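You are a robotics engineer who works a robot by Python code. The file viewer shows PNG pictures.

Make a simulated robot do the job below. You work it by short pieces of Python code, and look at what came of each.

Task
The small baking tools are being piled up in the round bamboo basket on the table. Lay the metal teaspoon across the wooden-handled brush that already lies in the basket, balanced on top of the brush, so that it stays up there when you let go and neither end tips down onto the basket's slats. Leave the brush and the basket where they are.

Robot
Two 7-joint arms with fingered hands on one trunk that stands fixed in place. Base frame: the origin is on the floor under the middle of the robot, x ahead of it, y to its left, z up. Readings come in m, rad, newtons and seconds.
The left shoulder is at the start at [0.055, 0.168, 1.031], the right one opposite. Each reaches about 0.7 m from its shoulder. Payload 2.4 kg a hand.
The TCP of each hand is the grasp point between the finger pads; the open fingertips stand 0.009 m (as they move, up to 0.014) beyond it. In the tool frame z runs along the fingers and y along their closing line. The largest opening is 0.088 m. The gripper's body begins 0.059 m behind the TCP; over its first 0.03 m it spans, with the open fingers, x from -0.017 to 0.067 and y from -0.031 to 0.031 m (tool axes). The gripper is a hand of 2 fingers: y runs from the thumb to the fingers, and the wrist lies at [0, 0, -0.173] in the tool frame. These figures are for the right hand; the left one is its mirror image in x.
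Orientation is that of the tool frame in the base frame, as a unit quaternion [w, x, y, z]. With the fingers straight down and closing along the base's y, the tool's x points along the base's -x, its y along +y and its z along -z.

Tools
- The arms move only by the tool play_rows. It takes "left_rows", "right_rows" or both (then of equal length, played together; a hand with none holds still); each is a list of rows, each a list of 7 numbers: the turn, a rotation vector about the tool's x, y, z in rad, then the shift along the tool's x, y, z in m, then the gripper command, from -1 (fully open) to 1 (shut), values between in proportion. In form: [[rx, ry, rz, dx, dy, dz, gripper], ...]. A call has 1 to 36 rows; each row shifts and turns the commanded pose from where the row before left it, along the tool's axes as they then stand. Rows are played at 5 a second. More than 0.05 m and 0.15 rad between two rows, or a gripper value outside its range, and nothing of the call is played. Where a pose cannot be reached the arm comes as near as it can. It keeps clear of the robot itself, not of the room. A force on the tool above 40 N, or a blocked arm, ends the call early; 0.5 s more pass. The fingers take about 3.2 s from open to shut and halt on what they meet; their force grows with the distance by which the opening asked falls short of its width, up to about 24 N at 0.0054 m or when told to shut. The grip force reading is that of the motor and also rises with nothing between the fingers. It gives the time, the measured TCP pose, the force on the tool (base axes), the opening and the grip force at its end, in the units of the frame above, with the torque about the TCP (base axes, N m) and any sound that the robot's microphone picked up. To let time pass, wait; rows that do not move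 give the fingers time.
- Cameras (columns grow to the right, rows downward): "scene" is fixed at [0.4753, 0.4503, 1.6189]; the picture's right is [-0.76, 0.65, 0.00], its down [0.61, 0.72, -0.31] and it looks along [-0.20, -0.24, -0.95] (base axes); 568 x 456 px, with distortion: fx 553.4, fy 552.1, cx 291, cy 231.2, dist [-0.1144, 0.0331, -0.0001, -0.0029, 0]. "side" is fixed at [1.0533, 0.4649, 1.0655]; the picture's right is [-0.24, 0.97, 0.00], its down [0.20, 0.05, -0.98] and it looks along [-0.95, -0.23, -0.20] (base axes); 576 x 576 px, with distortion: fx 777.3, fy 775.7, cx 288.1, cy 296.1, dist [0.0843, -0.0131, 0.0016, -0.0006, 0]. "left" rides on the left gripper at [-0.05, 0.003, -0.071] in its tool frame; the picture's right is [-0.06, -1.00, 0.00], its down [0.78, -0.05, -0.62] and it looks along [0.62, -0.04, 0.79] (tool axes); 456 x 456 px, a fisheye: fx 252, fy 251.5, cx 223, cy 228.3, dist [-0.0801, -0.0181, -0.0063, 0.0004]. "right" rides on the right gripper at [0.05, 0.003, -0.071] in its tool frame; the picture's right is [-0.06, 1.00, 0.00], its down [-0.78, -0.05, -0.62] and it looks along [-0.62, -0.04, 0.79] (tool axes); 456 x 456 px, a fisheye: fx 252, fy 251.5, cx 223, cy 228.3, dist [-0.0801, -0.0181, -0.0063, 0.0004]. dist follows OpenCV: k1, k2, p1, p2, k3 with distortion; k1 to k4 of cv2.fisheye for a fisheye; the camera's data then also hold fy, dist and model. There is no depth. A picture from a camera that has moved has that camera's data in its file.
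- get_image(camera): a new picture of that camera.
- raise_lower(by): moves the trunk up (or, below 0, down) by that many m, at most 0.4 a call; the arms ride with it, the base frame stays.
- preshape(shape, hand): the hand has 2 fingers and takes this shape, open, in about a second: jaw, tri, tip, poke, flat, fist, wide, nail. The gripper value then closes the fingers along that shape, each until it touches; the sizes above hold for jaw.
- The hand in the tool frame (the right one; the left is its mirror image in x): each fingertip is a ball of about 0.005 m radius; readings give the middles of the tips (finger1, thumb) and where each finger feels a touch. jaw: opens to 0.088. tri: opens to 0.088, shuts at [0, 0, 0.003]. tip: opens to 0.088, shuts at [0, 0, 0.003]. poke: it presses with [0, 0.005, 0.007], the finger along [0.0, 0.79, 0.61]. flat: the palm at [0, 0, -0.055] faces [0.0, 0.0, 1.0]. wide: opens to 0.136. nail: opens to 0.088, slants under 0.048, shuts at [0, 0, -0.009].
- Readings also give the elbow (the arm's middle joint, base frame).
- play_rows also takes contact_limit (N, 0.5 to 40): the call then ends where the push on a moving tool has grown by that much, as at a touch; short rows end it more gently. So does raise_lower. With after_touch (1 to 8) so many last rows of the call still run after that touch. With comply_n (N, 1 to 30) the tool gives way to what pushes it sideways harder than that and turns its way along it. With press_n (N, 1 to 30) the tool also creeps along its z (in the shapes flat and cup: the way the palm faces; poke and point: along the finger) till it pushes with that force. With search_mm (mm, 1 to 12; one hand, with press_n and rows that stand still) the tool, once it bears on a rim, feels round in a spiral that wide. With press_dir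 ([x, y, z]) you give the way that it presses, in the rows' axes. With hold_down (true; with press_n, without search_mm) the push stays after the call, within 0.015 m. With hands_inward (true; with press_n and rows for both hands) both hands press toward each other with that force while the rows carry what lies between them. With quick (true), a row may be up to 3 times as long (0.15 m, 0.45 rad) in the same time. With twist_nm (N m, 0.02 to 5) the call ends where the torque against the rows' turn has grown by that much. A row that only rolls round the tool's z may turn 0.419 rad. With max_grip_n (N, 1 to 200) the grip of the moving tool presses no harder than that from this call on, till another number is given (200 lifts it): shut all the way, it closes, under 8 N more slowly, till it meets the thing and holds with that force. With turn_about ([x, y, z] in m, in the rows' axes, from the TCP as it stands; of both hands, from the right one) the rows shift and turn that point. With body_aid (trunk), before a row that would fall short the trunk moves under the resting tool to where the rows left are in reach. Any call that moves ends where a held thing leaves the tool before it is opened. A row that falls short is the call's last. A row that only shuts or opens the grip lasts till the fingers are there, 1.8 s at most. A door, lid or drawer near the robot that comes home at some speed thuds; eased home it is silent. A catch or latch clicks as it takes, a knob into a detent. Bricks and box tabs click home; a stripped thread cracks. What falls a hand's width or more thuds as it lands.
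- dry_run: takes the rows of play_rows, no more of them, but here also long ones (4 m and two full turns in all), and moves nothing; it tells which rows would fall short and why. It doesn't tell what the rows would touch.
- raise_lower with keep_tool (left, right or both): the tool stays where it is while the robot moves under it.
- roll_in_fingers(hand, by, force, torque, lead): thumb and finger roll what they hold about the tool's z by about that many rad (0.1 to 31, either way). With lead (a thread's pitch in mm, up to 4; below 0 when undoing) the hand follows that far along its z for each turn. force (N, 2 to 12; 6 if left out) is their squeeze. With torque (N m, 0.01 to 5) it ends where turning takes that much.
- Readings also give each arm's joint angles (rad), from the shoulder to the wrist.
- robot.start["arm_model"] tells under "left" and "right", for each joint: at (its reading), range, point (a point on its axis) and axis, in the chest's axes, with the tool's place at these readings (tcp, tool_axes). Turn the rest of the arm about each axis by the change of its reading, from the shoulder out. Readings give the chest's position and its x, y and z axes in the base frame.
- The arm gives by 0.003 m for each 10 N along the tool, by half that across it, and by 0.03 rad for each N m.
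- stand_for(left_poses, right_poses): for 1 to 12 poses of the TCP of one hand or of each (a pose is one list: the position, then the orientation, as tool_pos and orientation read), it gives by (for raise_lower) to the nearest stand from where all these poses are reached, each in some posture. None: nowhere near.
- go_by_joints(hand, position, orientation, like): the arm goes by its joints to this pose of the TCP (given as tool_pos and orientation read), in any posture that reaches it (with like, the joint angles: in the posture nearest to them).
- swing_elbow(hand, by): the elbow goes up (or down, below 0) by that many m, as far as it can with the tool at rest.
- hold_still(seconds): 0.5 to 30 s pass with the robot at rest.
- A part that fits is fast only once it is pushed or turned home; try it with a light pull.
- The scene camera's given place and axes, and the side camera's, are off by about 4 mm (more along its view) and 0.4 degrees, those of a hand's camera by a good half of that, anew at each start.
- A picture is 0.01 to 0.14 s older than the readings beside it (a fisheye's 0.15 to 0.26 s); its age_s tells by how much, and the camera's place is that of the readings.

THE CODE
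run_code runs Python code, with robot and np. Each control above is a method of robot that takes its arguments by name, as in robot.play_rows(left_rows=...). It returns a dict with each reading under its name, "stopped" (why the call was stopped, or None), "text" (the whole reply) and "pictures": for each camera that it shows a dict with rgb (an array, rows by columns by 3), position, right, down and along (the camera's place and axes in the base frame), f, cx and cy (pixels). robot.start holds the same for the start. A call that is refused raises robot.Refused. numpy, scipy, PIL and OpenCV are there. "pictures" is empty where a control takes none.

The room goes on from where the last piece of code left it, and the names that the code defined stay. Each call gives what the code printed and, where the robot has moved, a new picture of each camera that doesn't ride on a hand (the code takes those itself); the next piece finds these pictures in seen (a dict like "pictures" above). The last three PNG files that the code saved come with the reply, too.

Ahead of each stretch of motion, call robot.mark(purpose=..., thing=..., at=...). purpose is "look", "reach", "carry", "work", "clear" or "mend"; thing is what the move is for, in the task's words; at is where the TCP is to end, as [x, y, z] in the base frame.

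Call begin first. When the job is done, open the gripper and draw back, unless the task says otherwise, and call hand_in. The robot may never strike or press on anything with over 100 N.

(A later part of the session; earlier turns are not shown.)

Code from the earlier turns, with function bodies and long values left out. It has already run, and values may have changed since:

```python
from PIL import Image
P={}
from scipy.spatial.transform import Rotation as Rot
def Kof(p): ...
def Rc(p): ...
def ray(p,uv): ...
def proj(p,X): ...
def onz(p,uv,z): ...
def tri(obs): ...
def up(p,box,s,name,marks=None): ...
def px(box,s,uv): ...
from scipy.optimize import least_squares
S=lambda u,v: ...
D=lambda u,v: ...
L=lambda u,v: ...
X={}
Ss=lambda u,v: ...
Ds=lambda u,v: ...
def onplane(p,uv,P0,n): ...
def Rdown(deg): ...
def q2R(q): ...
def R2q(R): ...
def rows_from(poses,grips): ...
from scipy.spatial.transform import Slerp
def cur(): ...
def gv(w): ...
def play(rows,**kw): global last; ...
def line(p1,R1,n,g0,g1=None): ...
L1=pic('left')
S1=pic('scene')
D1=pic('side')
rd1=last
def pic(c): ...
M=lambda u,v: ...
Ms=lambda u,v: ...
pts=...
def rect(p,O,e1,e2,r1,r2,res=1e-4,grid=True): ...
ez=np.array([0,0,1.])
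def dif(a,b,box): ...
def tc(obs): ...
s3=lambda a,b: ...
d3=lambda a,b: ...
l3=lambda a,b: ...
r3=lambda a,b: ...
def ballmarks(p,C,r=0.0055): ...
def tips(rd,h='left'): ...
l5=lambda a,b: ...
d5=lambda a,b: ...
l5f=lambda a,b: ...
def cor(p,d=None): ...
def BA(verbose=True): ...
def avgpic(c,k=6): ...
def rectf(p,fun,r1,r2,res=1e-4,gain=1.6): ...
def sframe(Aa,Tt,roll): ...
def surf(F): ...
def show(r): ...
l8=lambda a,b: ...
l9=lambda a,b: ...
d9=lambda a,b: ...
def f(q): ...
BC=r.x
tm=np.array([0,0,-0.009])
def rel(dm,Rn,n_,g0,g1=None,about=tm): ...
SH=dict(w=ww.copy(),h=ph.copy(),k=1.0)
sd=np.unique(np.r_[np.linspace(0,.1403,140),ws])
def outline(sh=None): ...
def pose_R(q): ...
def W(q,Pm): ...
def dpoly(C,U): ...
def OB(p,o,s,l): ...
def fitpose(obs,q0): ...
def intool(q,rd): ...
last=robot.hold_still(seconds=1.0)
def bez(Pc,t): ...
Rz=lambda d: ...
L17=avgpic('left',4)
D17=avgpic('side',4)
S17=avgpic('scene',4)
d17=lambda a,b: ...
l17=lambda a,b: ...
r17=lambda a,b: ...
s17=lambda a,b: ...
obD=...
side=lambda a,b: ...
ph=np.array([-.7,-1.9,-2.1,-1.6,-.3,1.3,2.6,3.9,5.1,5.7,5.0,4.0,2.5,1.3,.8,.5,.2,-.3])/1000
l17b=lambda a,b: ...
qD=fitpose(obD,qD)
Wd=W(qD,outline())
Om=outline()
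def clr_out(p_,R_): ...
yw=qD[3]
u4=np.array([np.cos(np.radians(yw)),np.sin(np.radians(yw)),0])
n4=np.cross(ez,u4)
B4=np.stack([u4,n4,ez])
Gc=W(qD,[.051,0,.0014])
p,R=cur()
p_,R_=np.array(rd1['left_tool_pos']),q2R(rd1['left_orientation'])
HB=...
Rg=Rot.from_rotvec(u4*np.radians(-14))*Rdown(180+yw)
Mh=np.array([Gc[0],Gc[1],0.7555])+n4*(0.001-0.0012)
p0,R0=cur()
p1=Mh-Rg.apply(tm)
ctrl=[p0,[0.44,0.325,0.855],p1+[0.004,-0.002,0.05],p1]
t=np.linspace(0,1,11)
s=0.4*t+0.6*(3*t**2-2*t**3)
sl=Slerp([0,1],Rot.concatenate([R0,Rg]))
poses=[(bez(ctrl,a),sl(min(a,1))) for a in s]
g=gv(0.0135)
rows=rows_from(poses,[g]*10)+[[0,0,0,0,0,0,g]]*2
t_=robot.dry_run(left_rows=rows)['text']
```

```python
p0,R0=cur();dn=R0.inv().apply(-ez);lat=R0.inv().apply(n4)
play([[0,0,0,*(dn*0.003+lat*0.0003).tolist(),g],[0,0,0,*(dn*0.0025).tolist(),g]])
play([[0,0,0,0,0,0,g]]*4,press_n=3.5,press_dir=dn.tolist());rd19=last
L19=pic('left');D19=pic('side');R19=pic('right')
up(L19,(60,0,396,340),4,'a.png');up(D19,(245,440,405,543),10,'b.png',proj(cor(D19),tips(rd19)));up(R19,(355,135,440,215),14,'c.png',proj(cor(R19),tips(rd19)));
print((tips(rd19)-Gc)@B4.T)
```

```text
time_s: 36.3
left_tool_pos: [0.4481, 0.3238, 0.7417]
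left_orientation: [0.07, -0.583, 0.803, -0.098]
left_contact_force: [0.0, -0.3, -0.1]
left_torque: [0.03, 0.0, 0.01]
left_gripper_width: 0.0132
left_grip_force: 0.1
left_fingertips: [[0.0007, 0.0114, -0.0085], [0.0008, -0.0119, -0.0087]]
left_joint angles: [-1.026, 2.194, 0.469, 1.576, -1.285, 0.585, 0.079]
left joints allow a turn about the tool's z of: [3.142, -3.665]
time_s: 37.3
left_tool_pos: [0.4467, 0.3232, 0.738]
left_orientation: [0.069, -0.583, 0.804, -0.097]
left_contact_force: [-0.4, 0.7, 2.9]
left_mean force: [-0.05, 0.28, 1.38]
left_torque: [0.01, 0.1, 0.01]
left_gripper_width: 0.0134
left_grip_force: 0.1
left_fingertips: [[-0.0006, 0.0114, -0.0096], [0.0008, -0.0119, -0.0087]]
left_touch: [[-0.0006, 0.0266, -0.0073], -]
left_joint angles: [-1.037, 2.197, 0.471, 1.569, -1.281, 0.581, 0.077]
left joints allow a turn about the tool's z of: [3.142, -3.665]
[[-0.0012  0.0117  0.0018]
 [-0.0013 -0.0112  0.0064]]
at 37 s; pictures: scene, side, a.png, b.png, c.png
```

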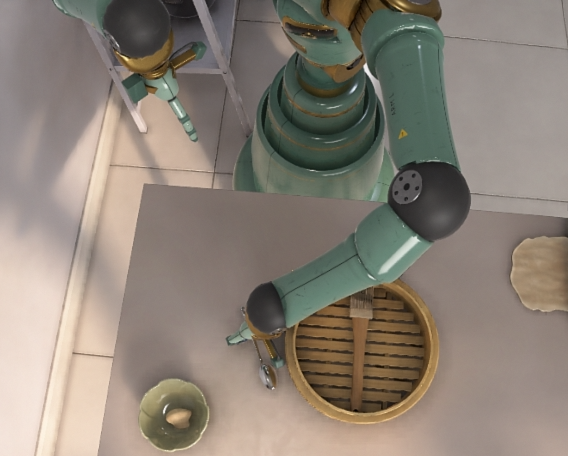

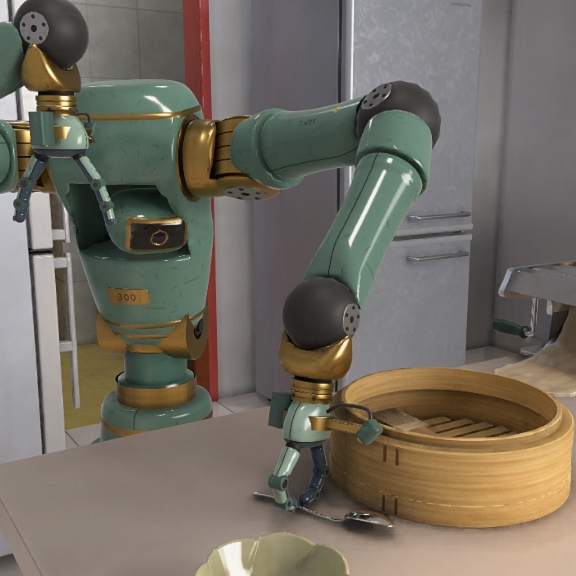

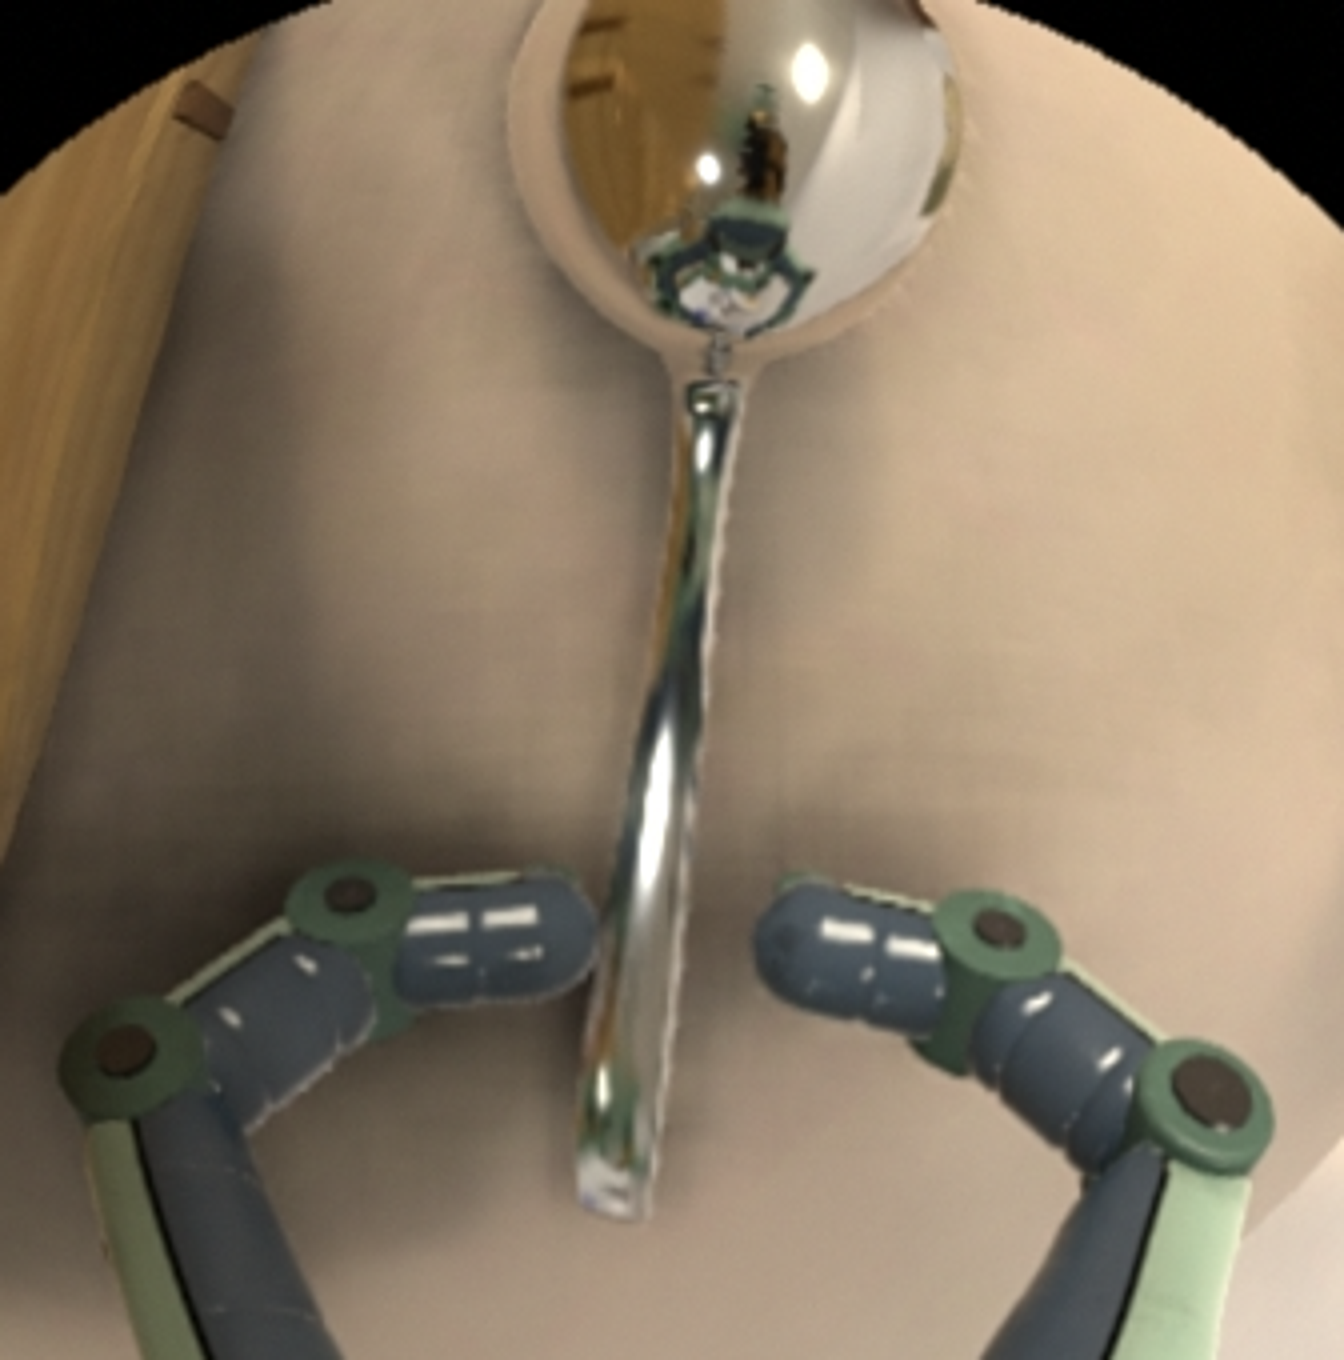

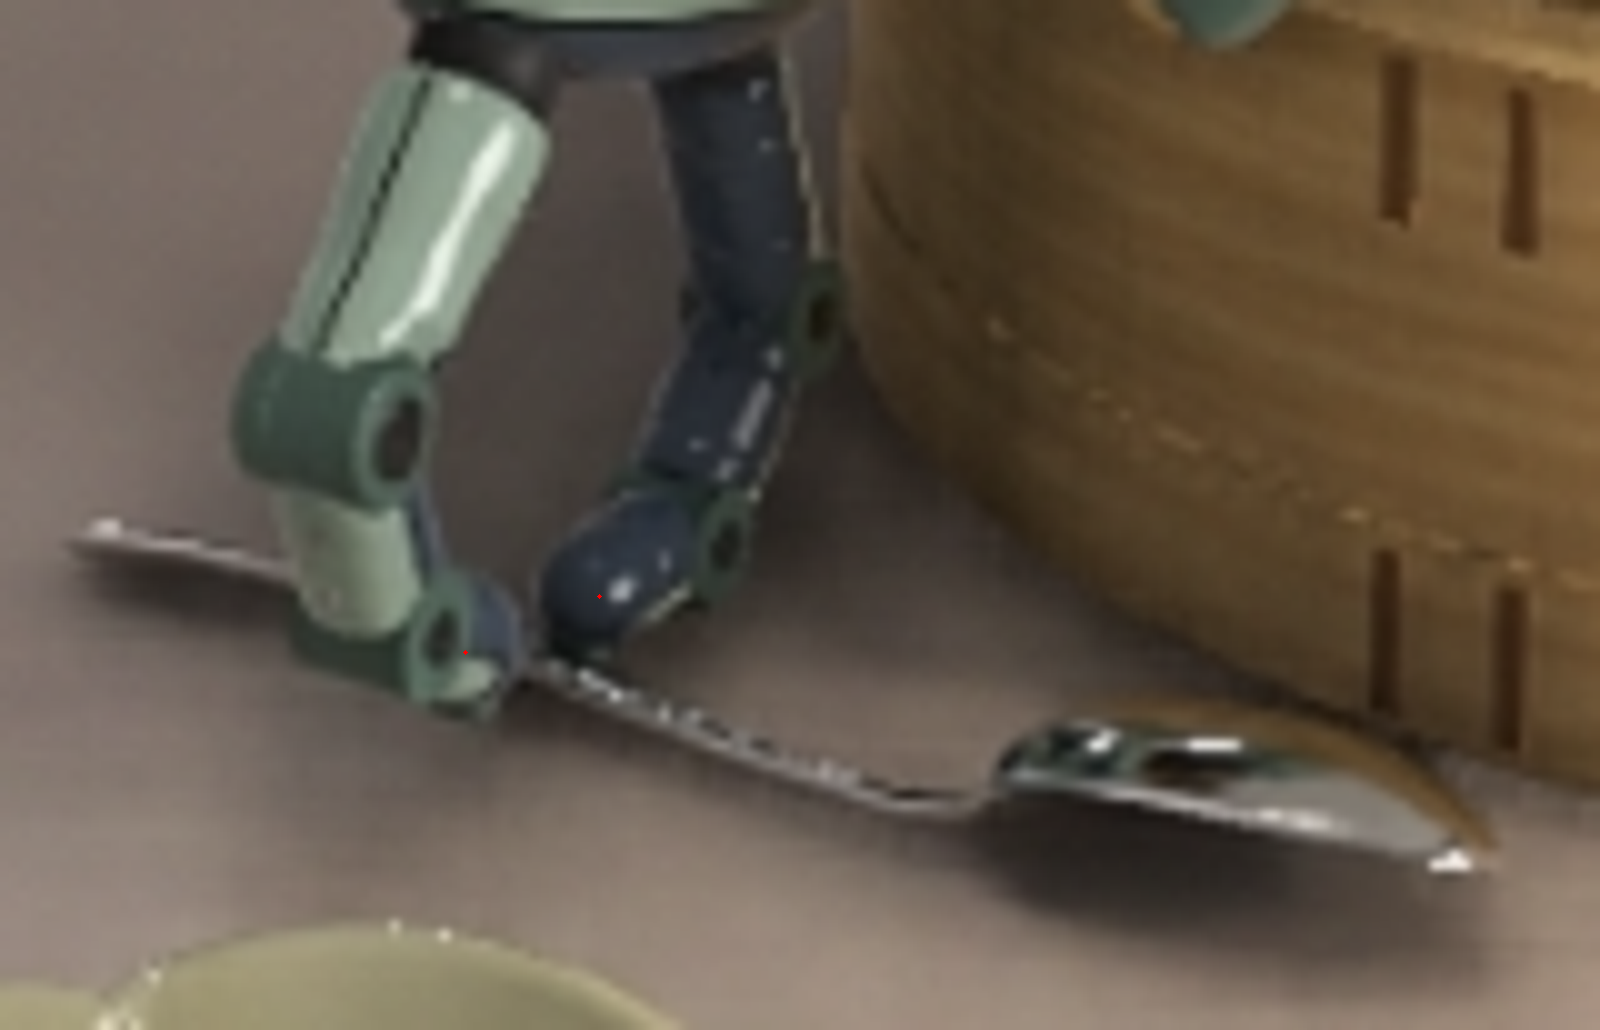

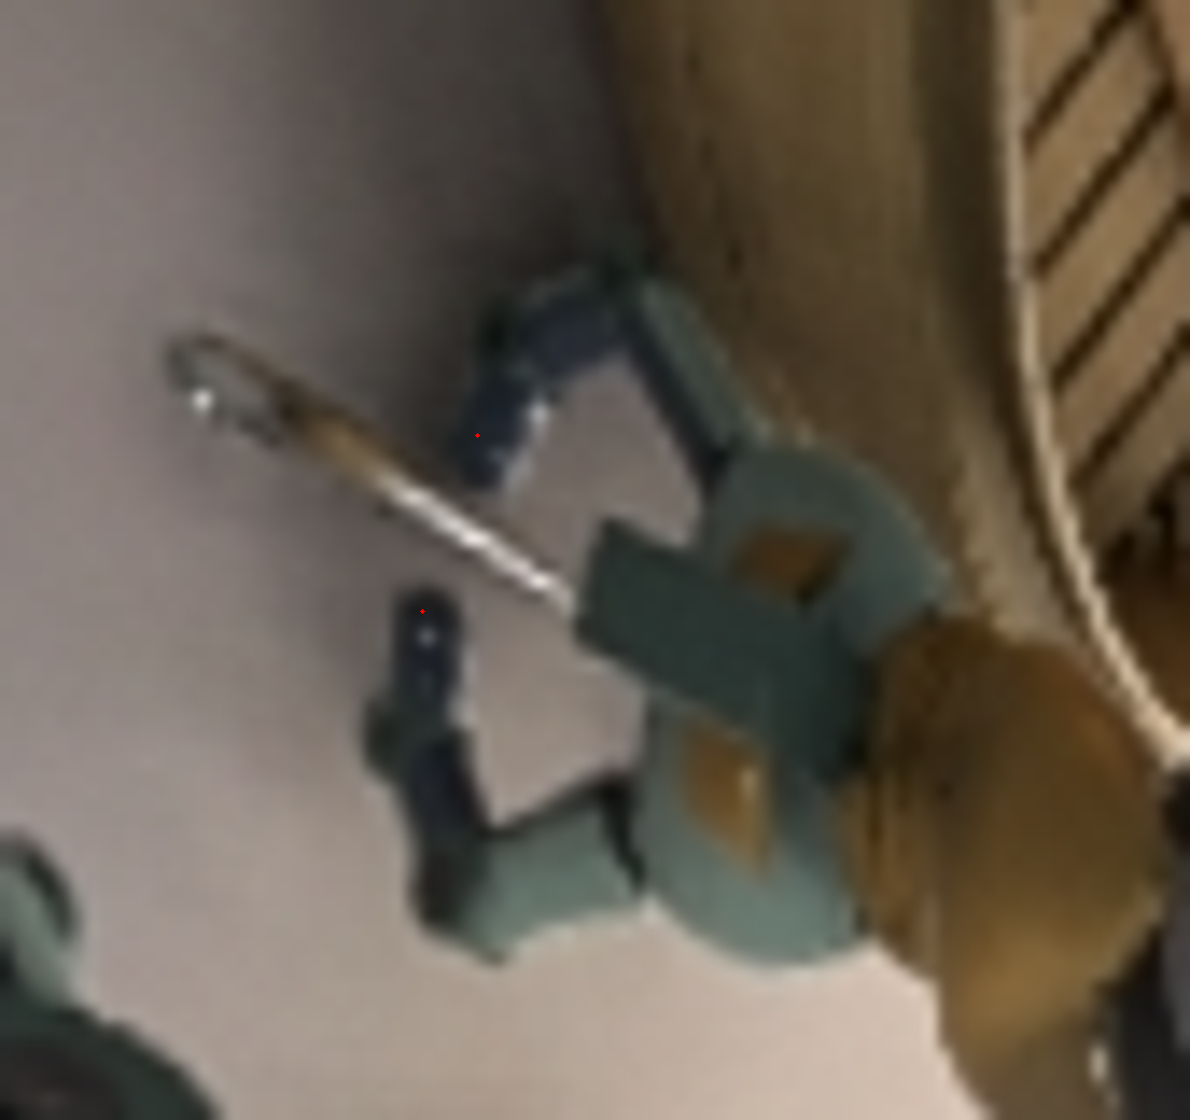

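```python
play([[0,0,0,0,0,0,1]]*2,press_n=3,press_dir=dn.tolist(),max_grip_n=5);rd20=last
L20=pic('left');D20=pic('side');R20=pic('right')
up(L20,(60,0,396,340),4,'a.png');up(D20,(245,440,405,543),10,'b.png',proj(cor(D20),tips(rd20)));up(L20,(195,205,265,260),18,'c.png');
print((tips(rd20)-Gc)@B4.T)
```

```text
time_s: 38.8
left_tool_pos: [0.4472, 0.3236, 0.7384]
left_orientation: [0.07, -0.583, 0.804, -0.098]
left_contact_force: [-1.0, 0.6, 1.3]
left_mean force: [-0.5, -0.14, 1.73]
left_torque: [0.02, 0.04, 0.01]
left_gripper_width: 0.0032
left_grip_force: 5.1
left_fingertips: [[-0.0001, 0.0068, -0.0089], [0.0007, -0.0066, -0.0093]]
left_touch: [[0.0029, 0.0031, -0.0038], [0.0033, -0.0035, -0.0043]]
left_joint angles: [-1.033, 2.196, 0.471, 1.571, -1.283, 0.581, 0.077]
left joints allow a turn about the tool's z of: [3.142, -3.665]
[[-0.0007  0.0067  0.0026]
 [-0.0007 -0.0062  0.0062]]
at 39 s; pictures: scene, side, a.png, b.png, c.png
```

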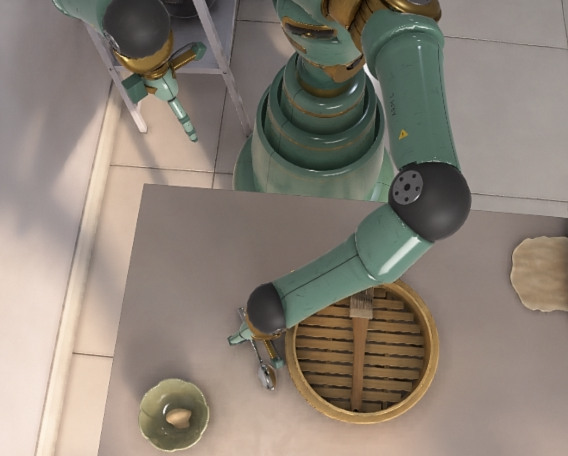

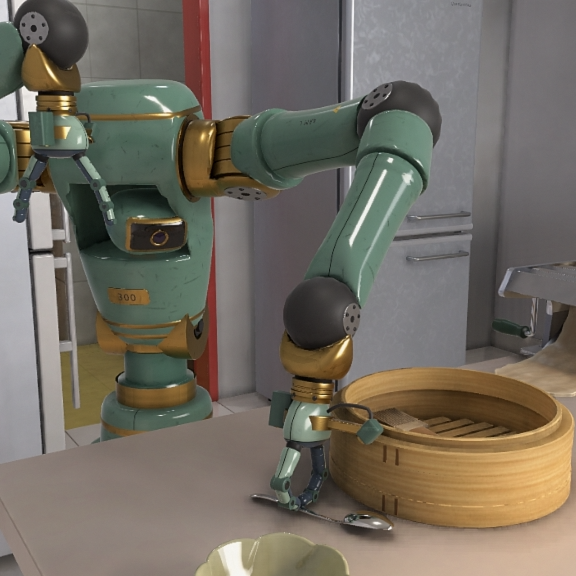

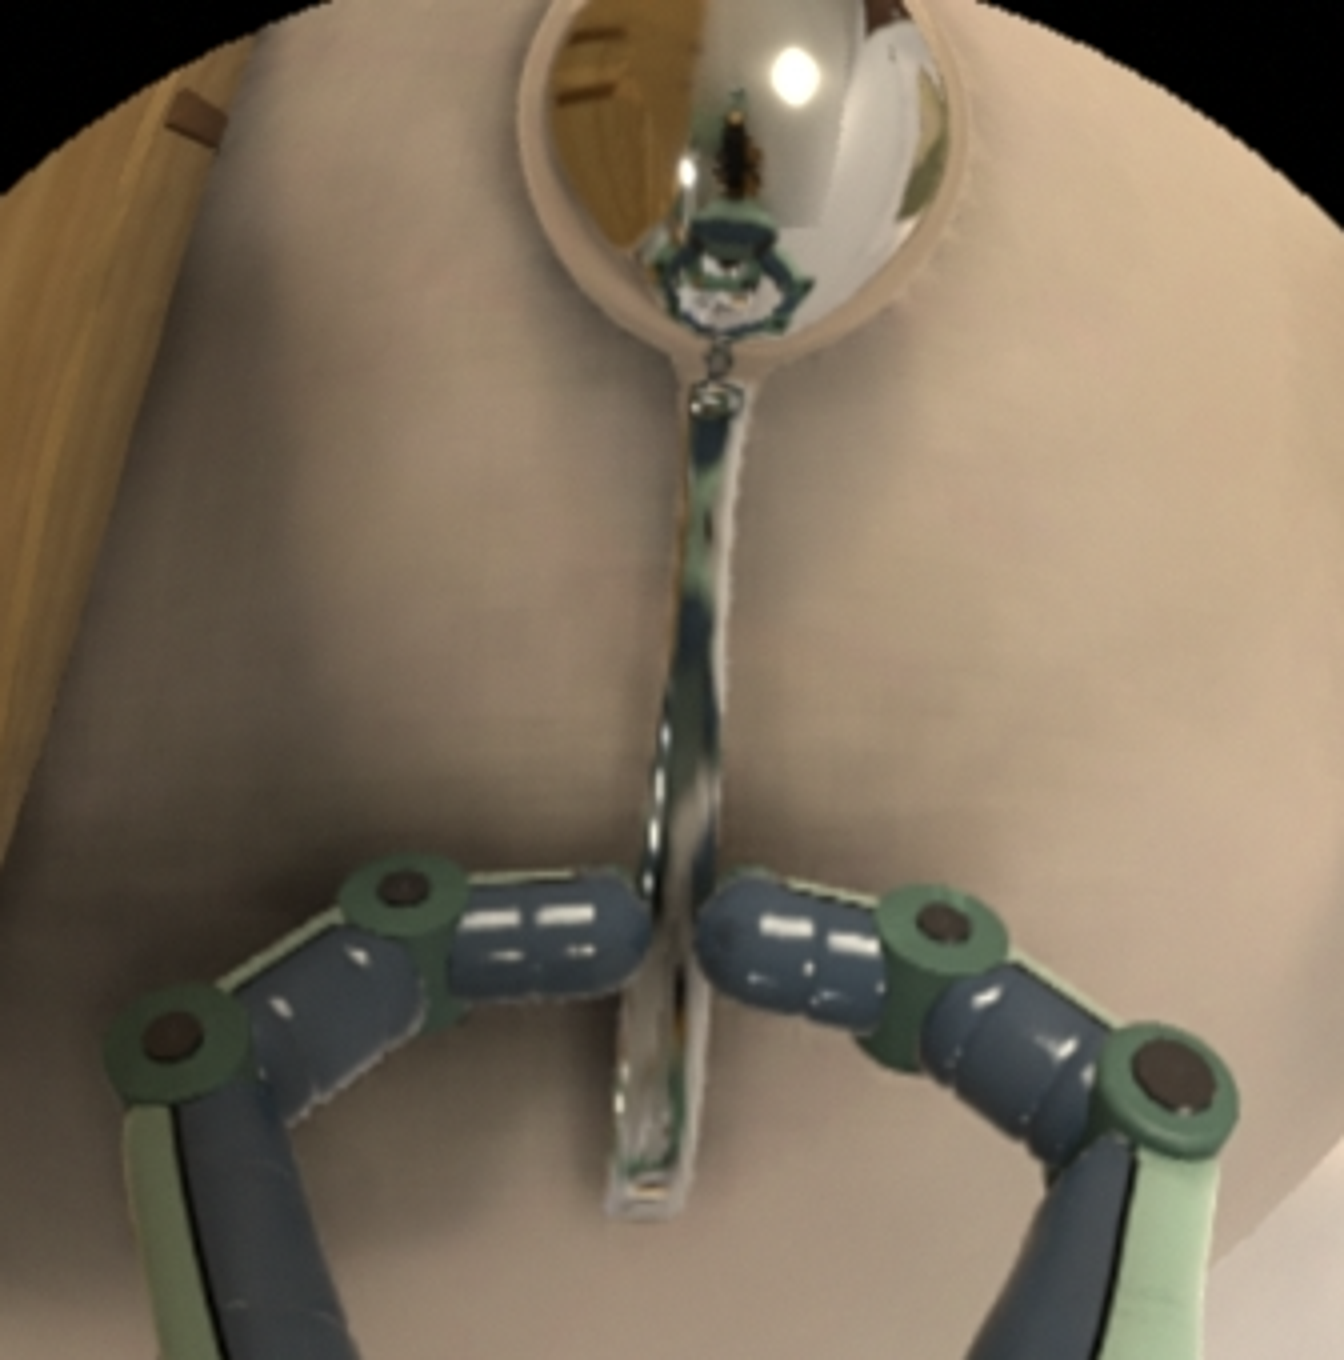

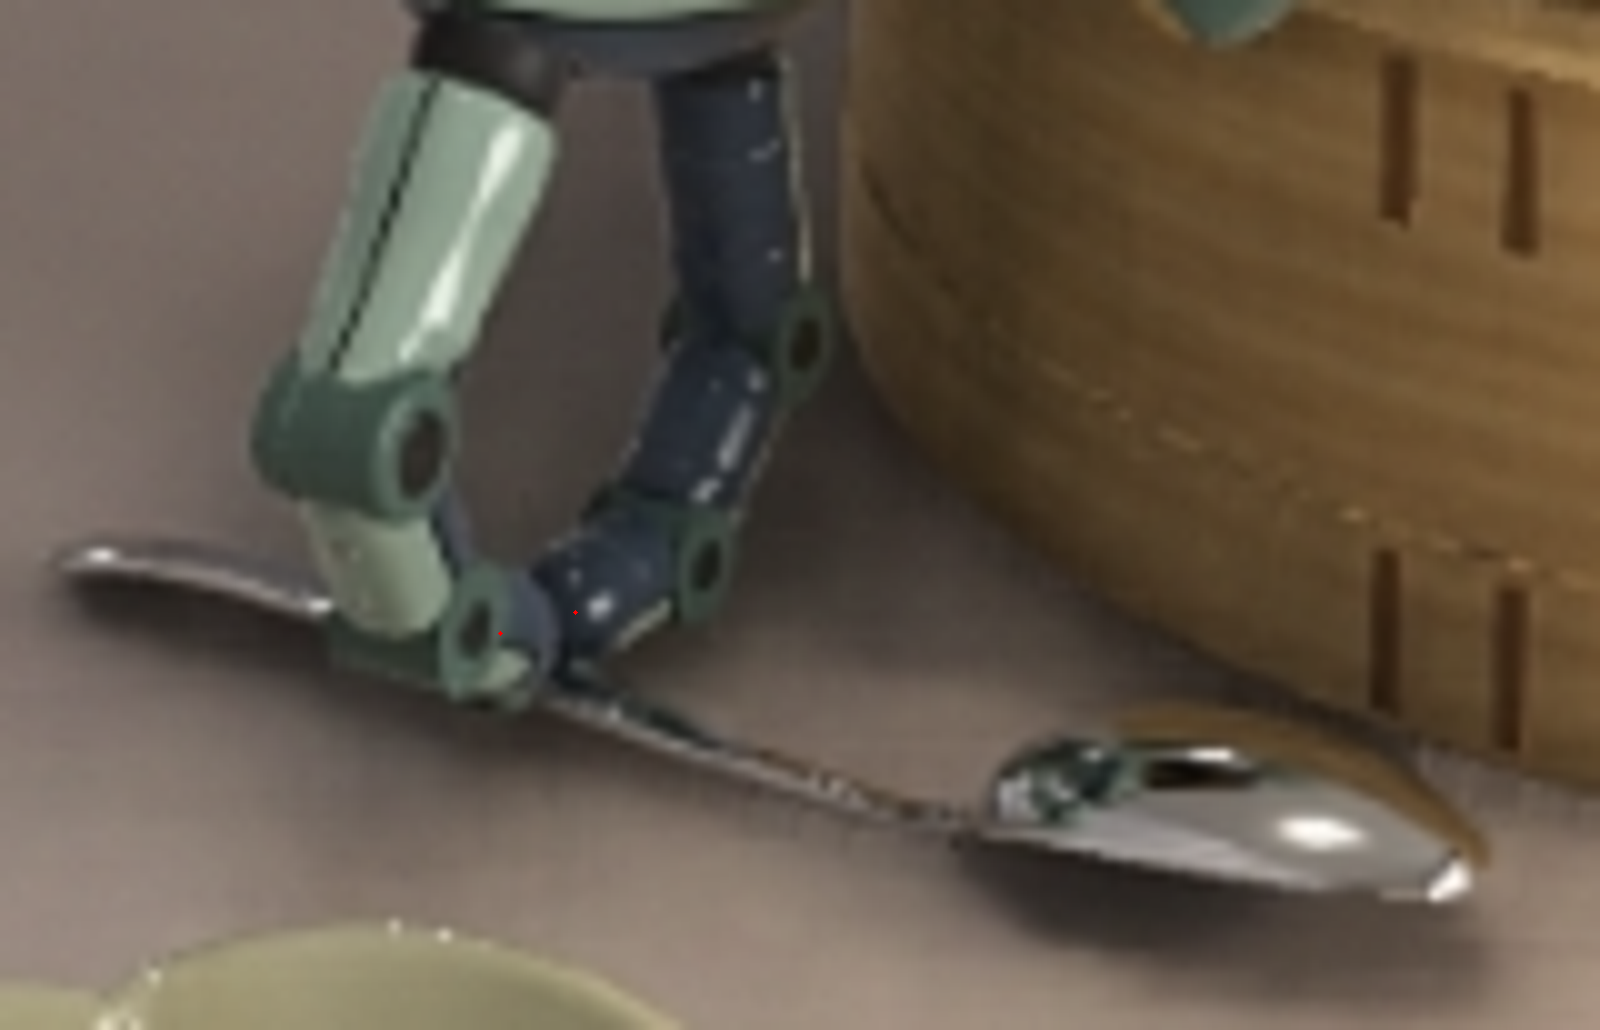

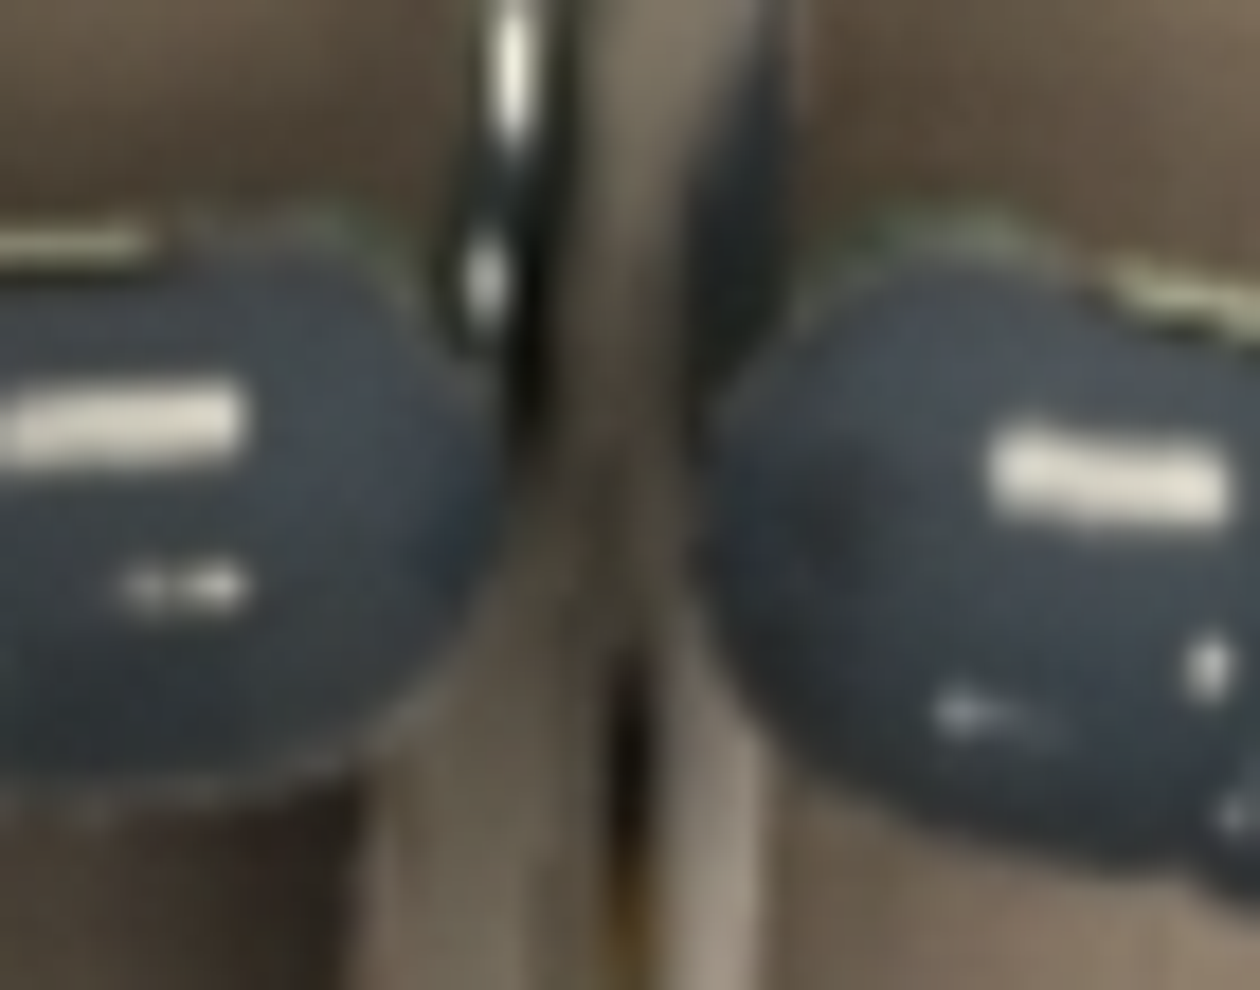

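```python
Fm=(X['fer_R']+X['fer_L'])/2;ea=(X['bri_R']+X['bri_L'])/2-X['hole'];ea[2]=0;ea/=np.linalg.norm(ea);eb=np.cross(ea,ez);print(Fm,ea,eb,np.degrees(np.arctan2(ea[1],ea[0])))
Fm[2]=0.769
top=lambda z:(lambda a,b:np.array([Fm[0],Fm[1],z])+a[:,None]*ea-b[:,None]*eb)
ims=[rectf(p_,top(0.769),(-.03,.06),(-.025,.025),gain=1.3) for p_ in (L17,L1,P['left'],S1,D1,S17)]
Image.fromarray(np.vstack([np.hstack(ims[i:i+2]) for i in (0,2,4)])).save('a.png')
# inner lip: top edge and lower edge
lip_top=[l17b(*v) for v in [(1580,200),(1520,420),(1350,690),(1130,890),(900,1000),(75,620)]]+[M(*v) for v in [(500,80),(780,190),(960,460),(1012,750),(975,980)]]+[L(*v) for v in [(85,520),(560,82),(1012,450),(520,905)]]+[D(*v) for v in [(900,466),(1392,300),(122,230)]]
f=lambda q:[np.linalg.norm(onz(cor(p_),uv,q[2])[:2]-q[:2])-q[3] for p_,uv in lip_top]
r=least_squares(f,BC,loss='soft_l1',f_scale=.001);print(r.x,r.fun);BI=r.x
lip_low=[l17b(*v) for v in [(162,560),(195,780),(330,930),(190,400)]]+[D(*v) for v in [(600,178),(900,198),(1200,290),(300,218)]]+[M(*v) for v in [(10,700),(130,1080)]]
f=lambda q:[np.linalg.norm(onz(cor(p_),uv,q[0])[:2]-BI[:2])-q[1] for p_,uv in lip_low]
r=least_squares(f,[.79,.097]);print(r.x,r.fun)
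print('centre in brush frame',(np.r_[BI[:2],0]-Fm)@ea,(np.r_[BI[:2],0]-Fm)@eb)
obE=[OB(L20,(60,0),4,[(552,5),(525,60),(517,130),(535,210),(585,290),(660,350),(680,420),(679,540),(670,660),(650,780),(637,870),(619,1020),(612,1130),(608,1200),(642,1219),(683,1208),(697,1150),(710,1020),(721,860),(729,700),(735,560),(750,430),(775,368),(850,335),(925,265),(972,150),(962,65),(925,5)]),
OB(D20,(245,440),10,[(48,566),(110,570),(220,588),(310,612),(100,535),(200,543),(620,725),(750,778),(850,810),(930,828),(1050,848),(1200,875),(1330,890),(1440,900),(1490,865)])]
qE=fitpose(obE,qD+[0,0,0,0,0,12]);intool(qE,rd20)
```

```text
[0.3015 0.4142 0.7683] [-0.7124 -0.7017  0.    ] [-0.7017  0.7124  0.    ] -135.43427924085307
[0.3333 0.445  0.8136 0.097 ] [ 0.0006  0.0005  0.001   0.001  -0.001  -0.002  -0.001  -0.001  -0.0001  0.0007  0.001   0.0002 -0.0009 -0.0042  0.0002 -0.0007  0.0011  0.0006]
[0.7882 0.1005] [-0.      0.0015 -0.0016  0.0021  0.      0.0015 -0.0027 -0.0016 -0.0009  0.0017]
centre in brush frame -0.04424227226064329 -0.00032634097155922635
pose [  0.4334   0.2733   0.7421  72.7334   2.8049 164.9156] rms 0.85
in tool: end [ 0.0521 -0.0033 -0.0029] yaw,pitch,roll [  0.1327   3.0221 178.7604]
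at 39 s; pictures: a.png
```

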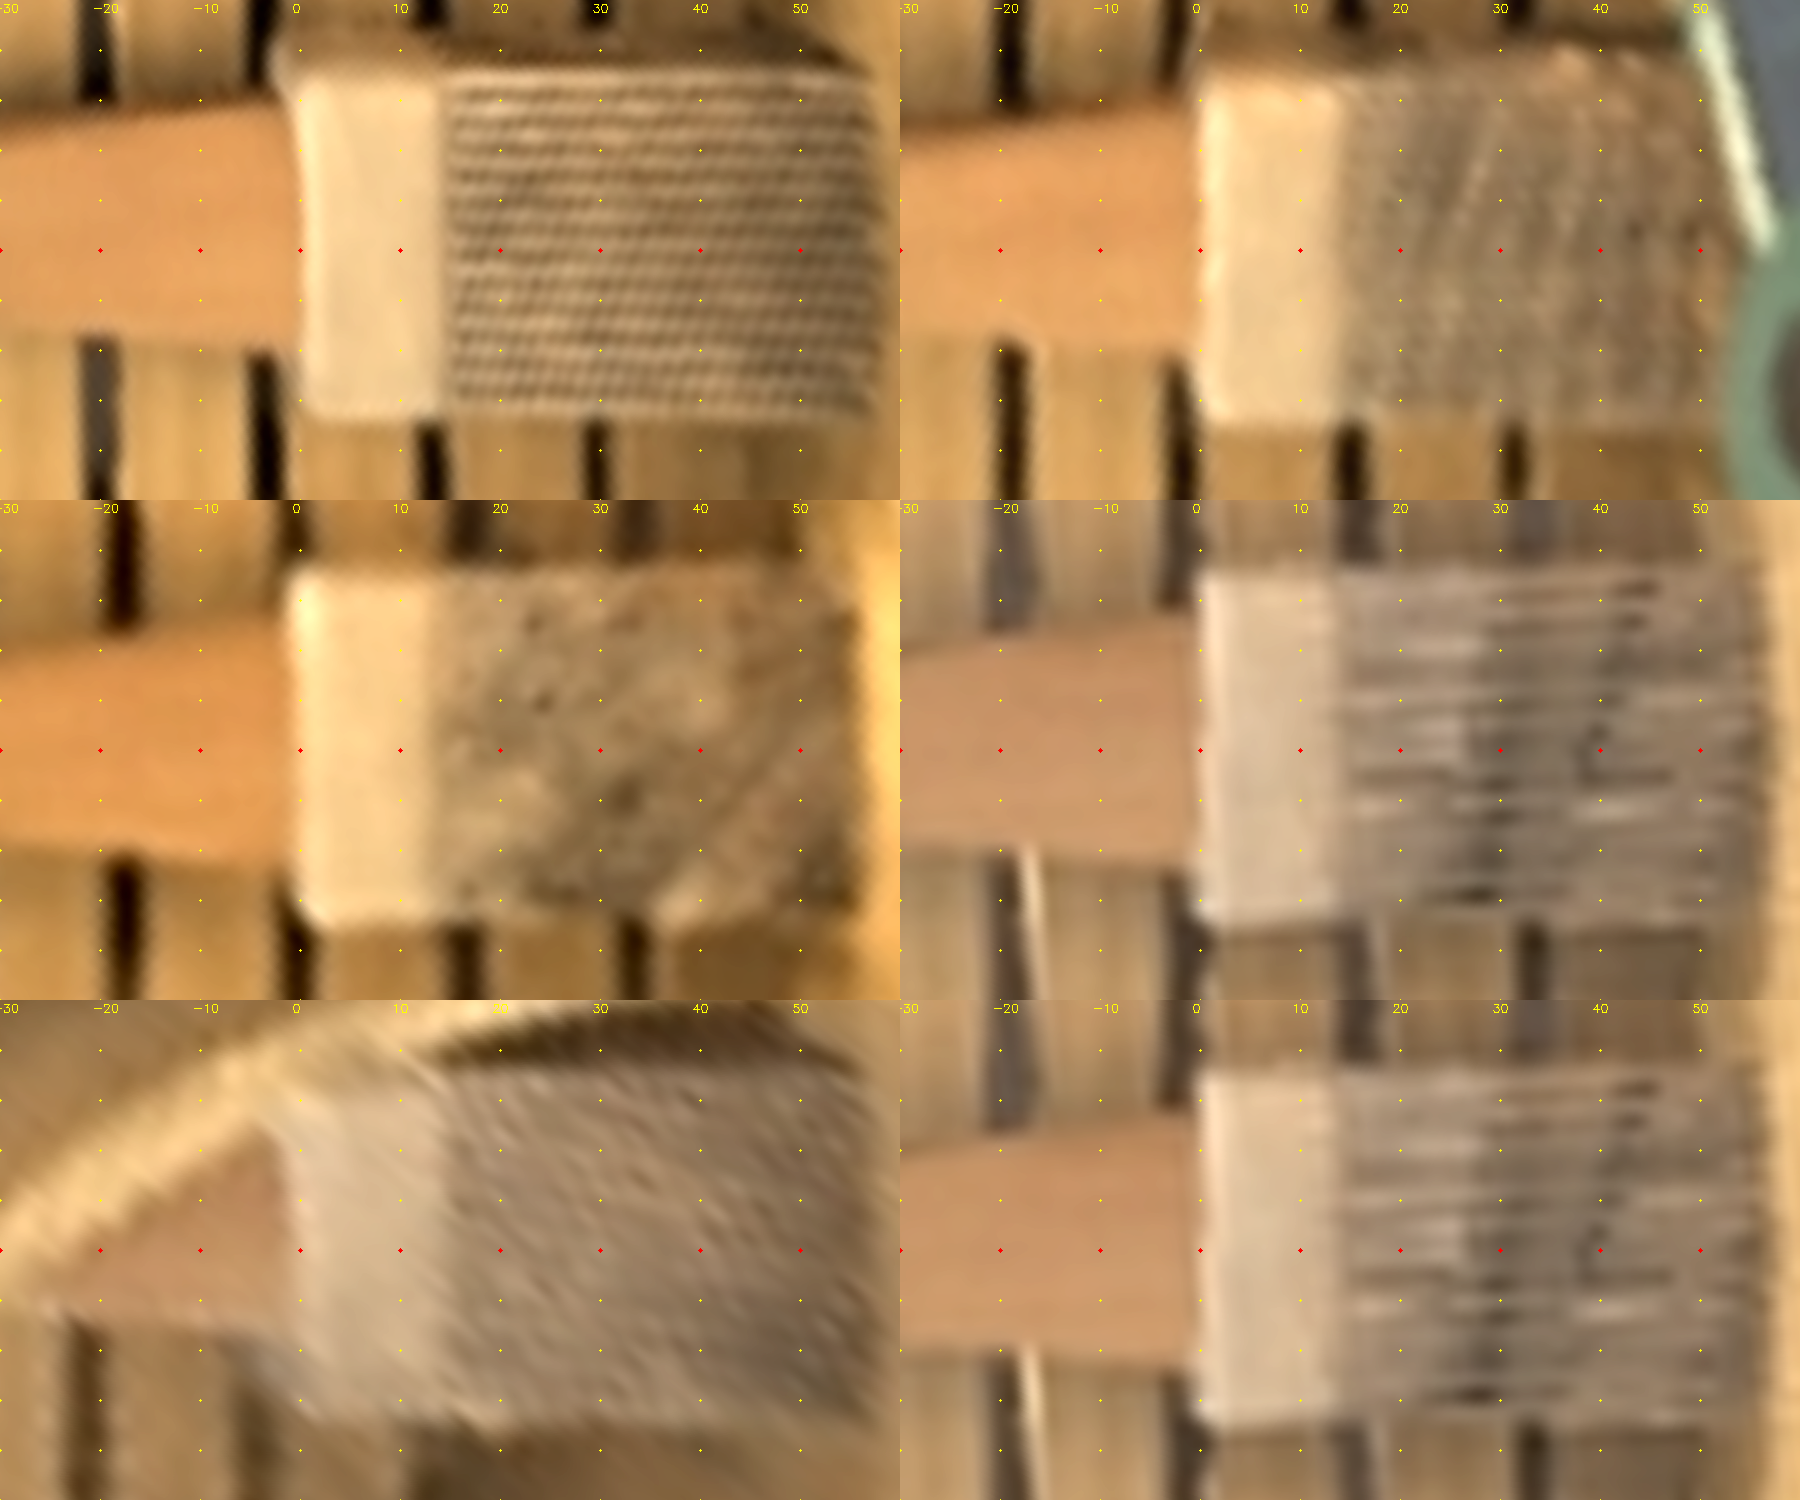

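```python
th=np.radians(23);es=np.sin(th)*ea+np.cos(th)*eb;yawT=np.degrees(np.arctan2(es[1],es[0]));Xc=Fm+ea*0.007-eb*0.0003
Gt=Xc-es*0.0315;print(yawT,Gt)
robot.mark(purpose='carry',thing='metal teaspoon',at=[float(Gt[0]),float(Gt[1]),0.768])
p0,R0=cur()
poses=[(p0+ez*k,R0) for k in (0,0.004,0.012,0.020)]
play(rows_from(poses,[1]*3));rd21=last
L21=pic('left');D21=pic('side')
a=up(L20,(180,0,320,340),4,'a.png');b=up(L21,(180,0,320,340),4,'a.png');Image.fromarray(np.hstack([a,b])).save('a.png')
up(D21,(245,440,405,543),10,'b.png',proj(cor(D21),W(qE+[0,0,.02,0,0,0],outline()[::2])));
```

```text
157.56572075914696 [0.3259 0.397  0.769 ]
time_s: 39.8
left_tool_pos: [0.4492, 0.3221, 0.7603]
left_orientation: [0.07, -0.583, 0.803, -0.099]
left_contact_force: [0.8, 0.0, 0.1]
left_torque: [0.0, -0.01, 0.02]
left_gripper_width: 0.0028
left_grip_force: 4.9
left_fingertips: [[0.0004, 0.0067, -0.0079], [0.0007, -0.0066, -0.0093]]
left_touch: [[0.0028, 0.004, -0.0039], [0.0029, -0.0043, -0.0042]]
left_joint angles: [-0.958, 2.18, 0.457, 1.606, -1.281, 0.628, 0.082]
left joints allow a turn about the tool's z of: [3.142, -3.491]
at 40 s; pictures: scene, side, a.png, b.png
```

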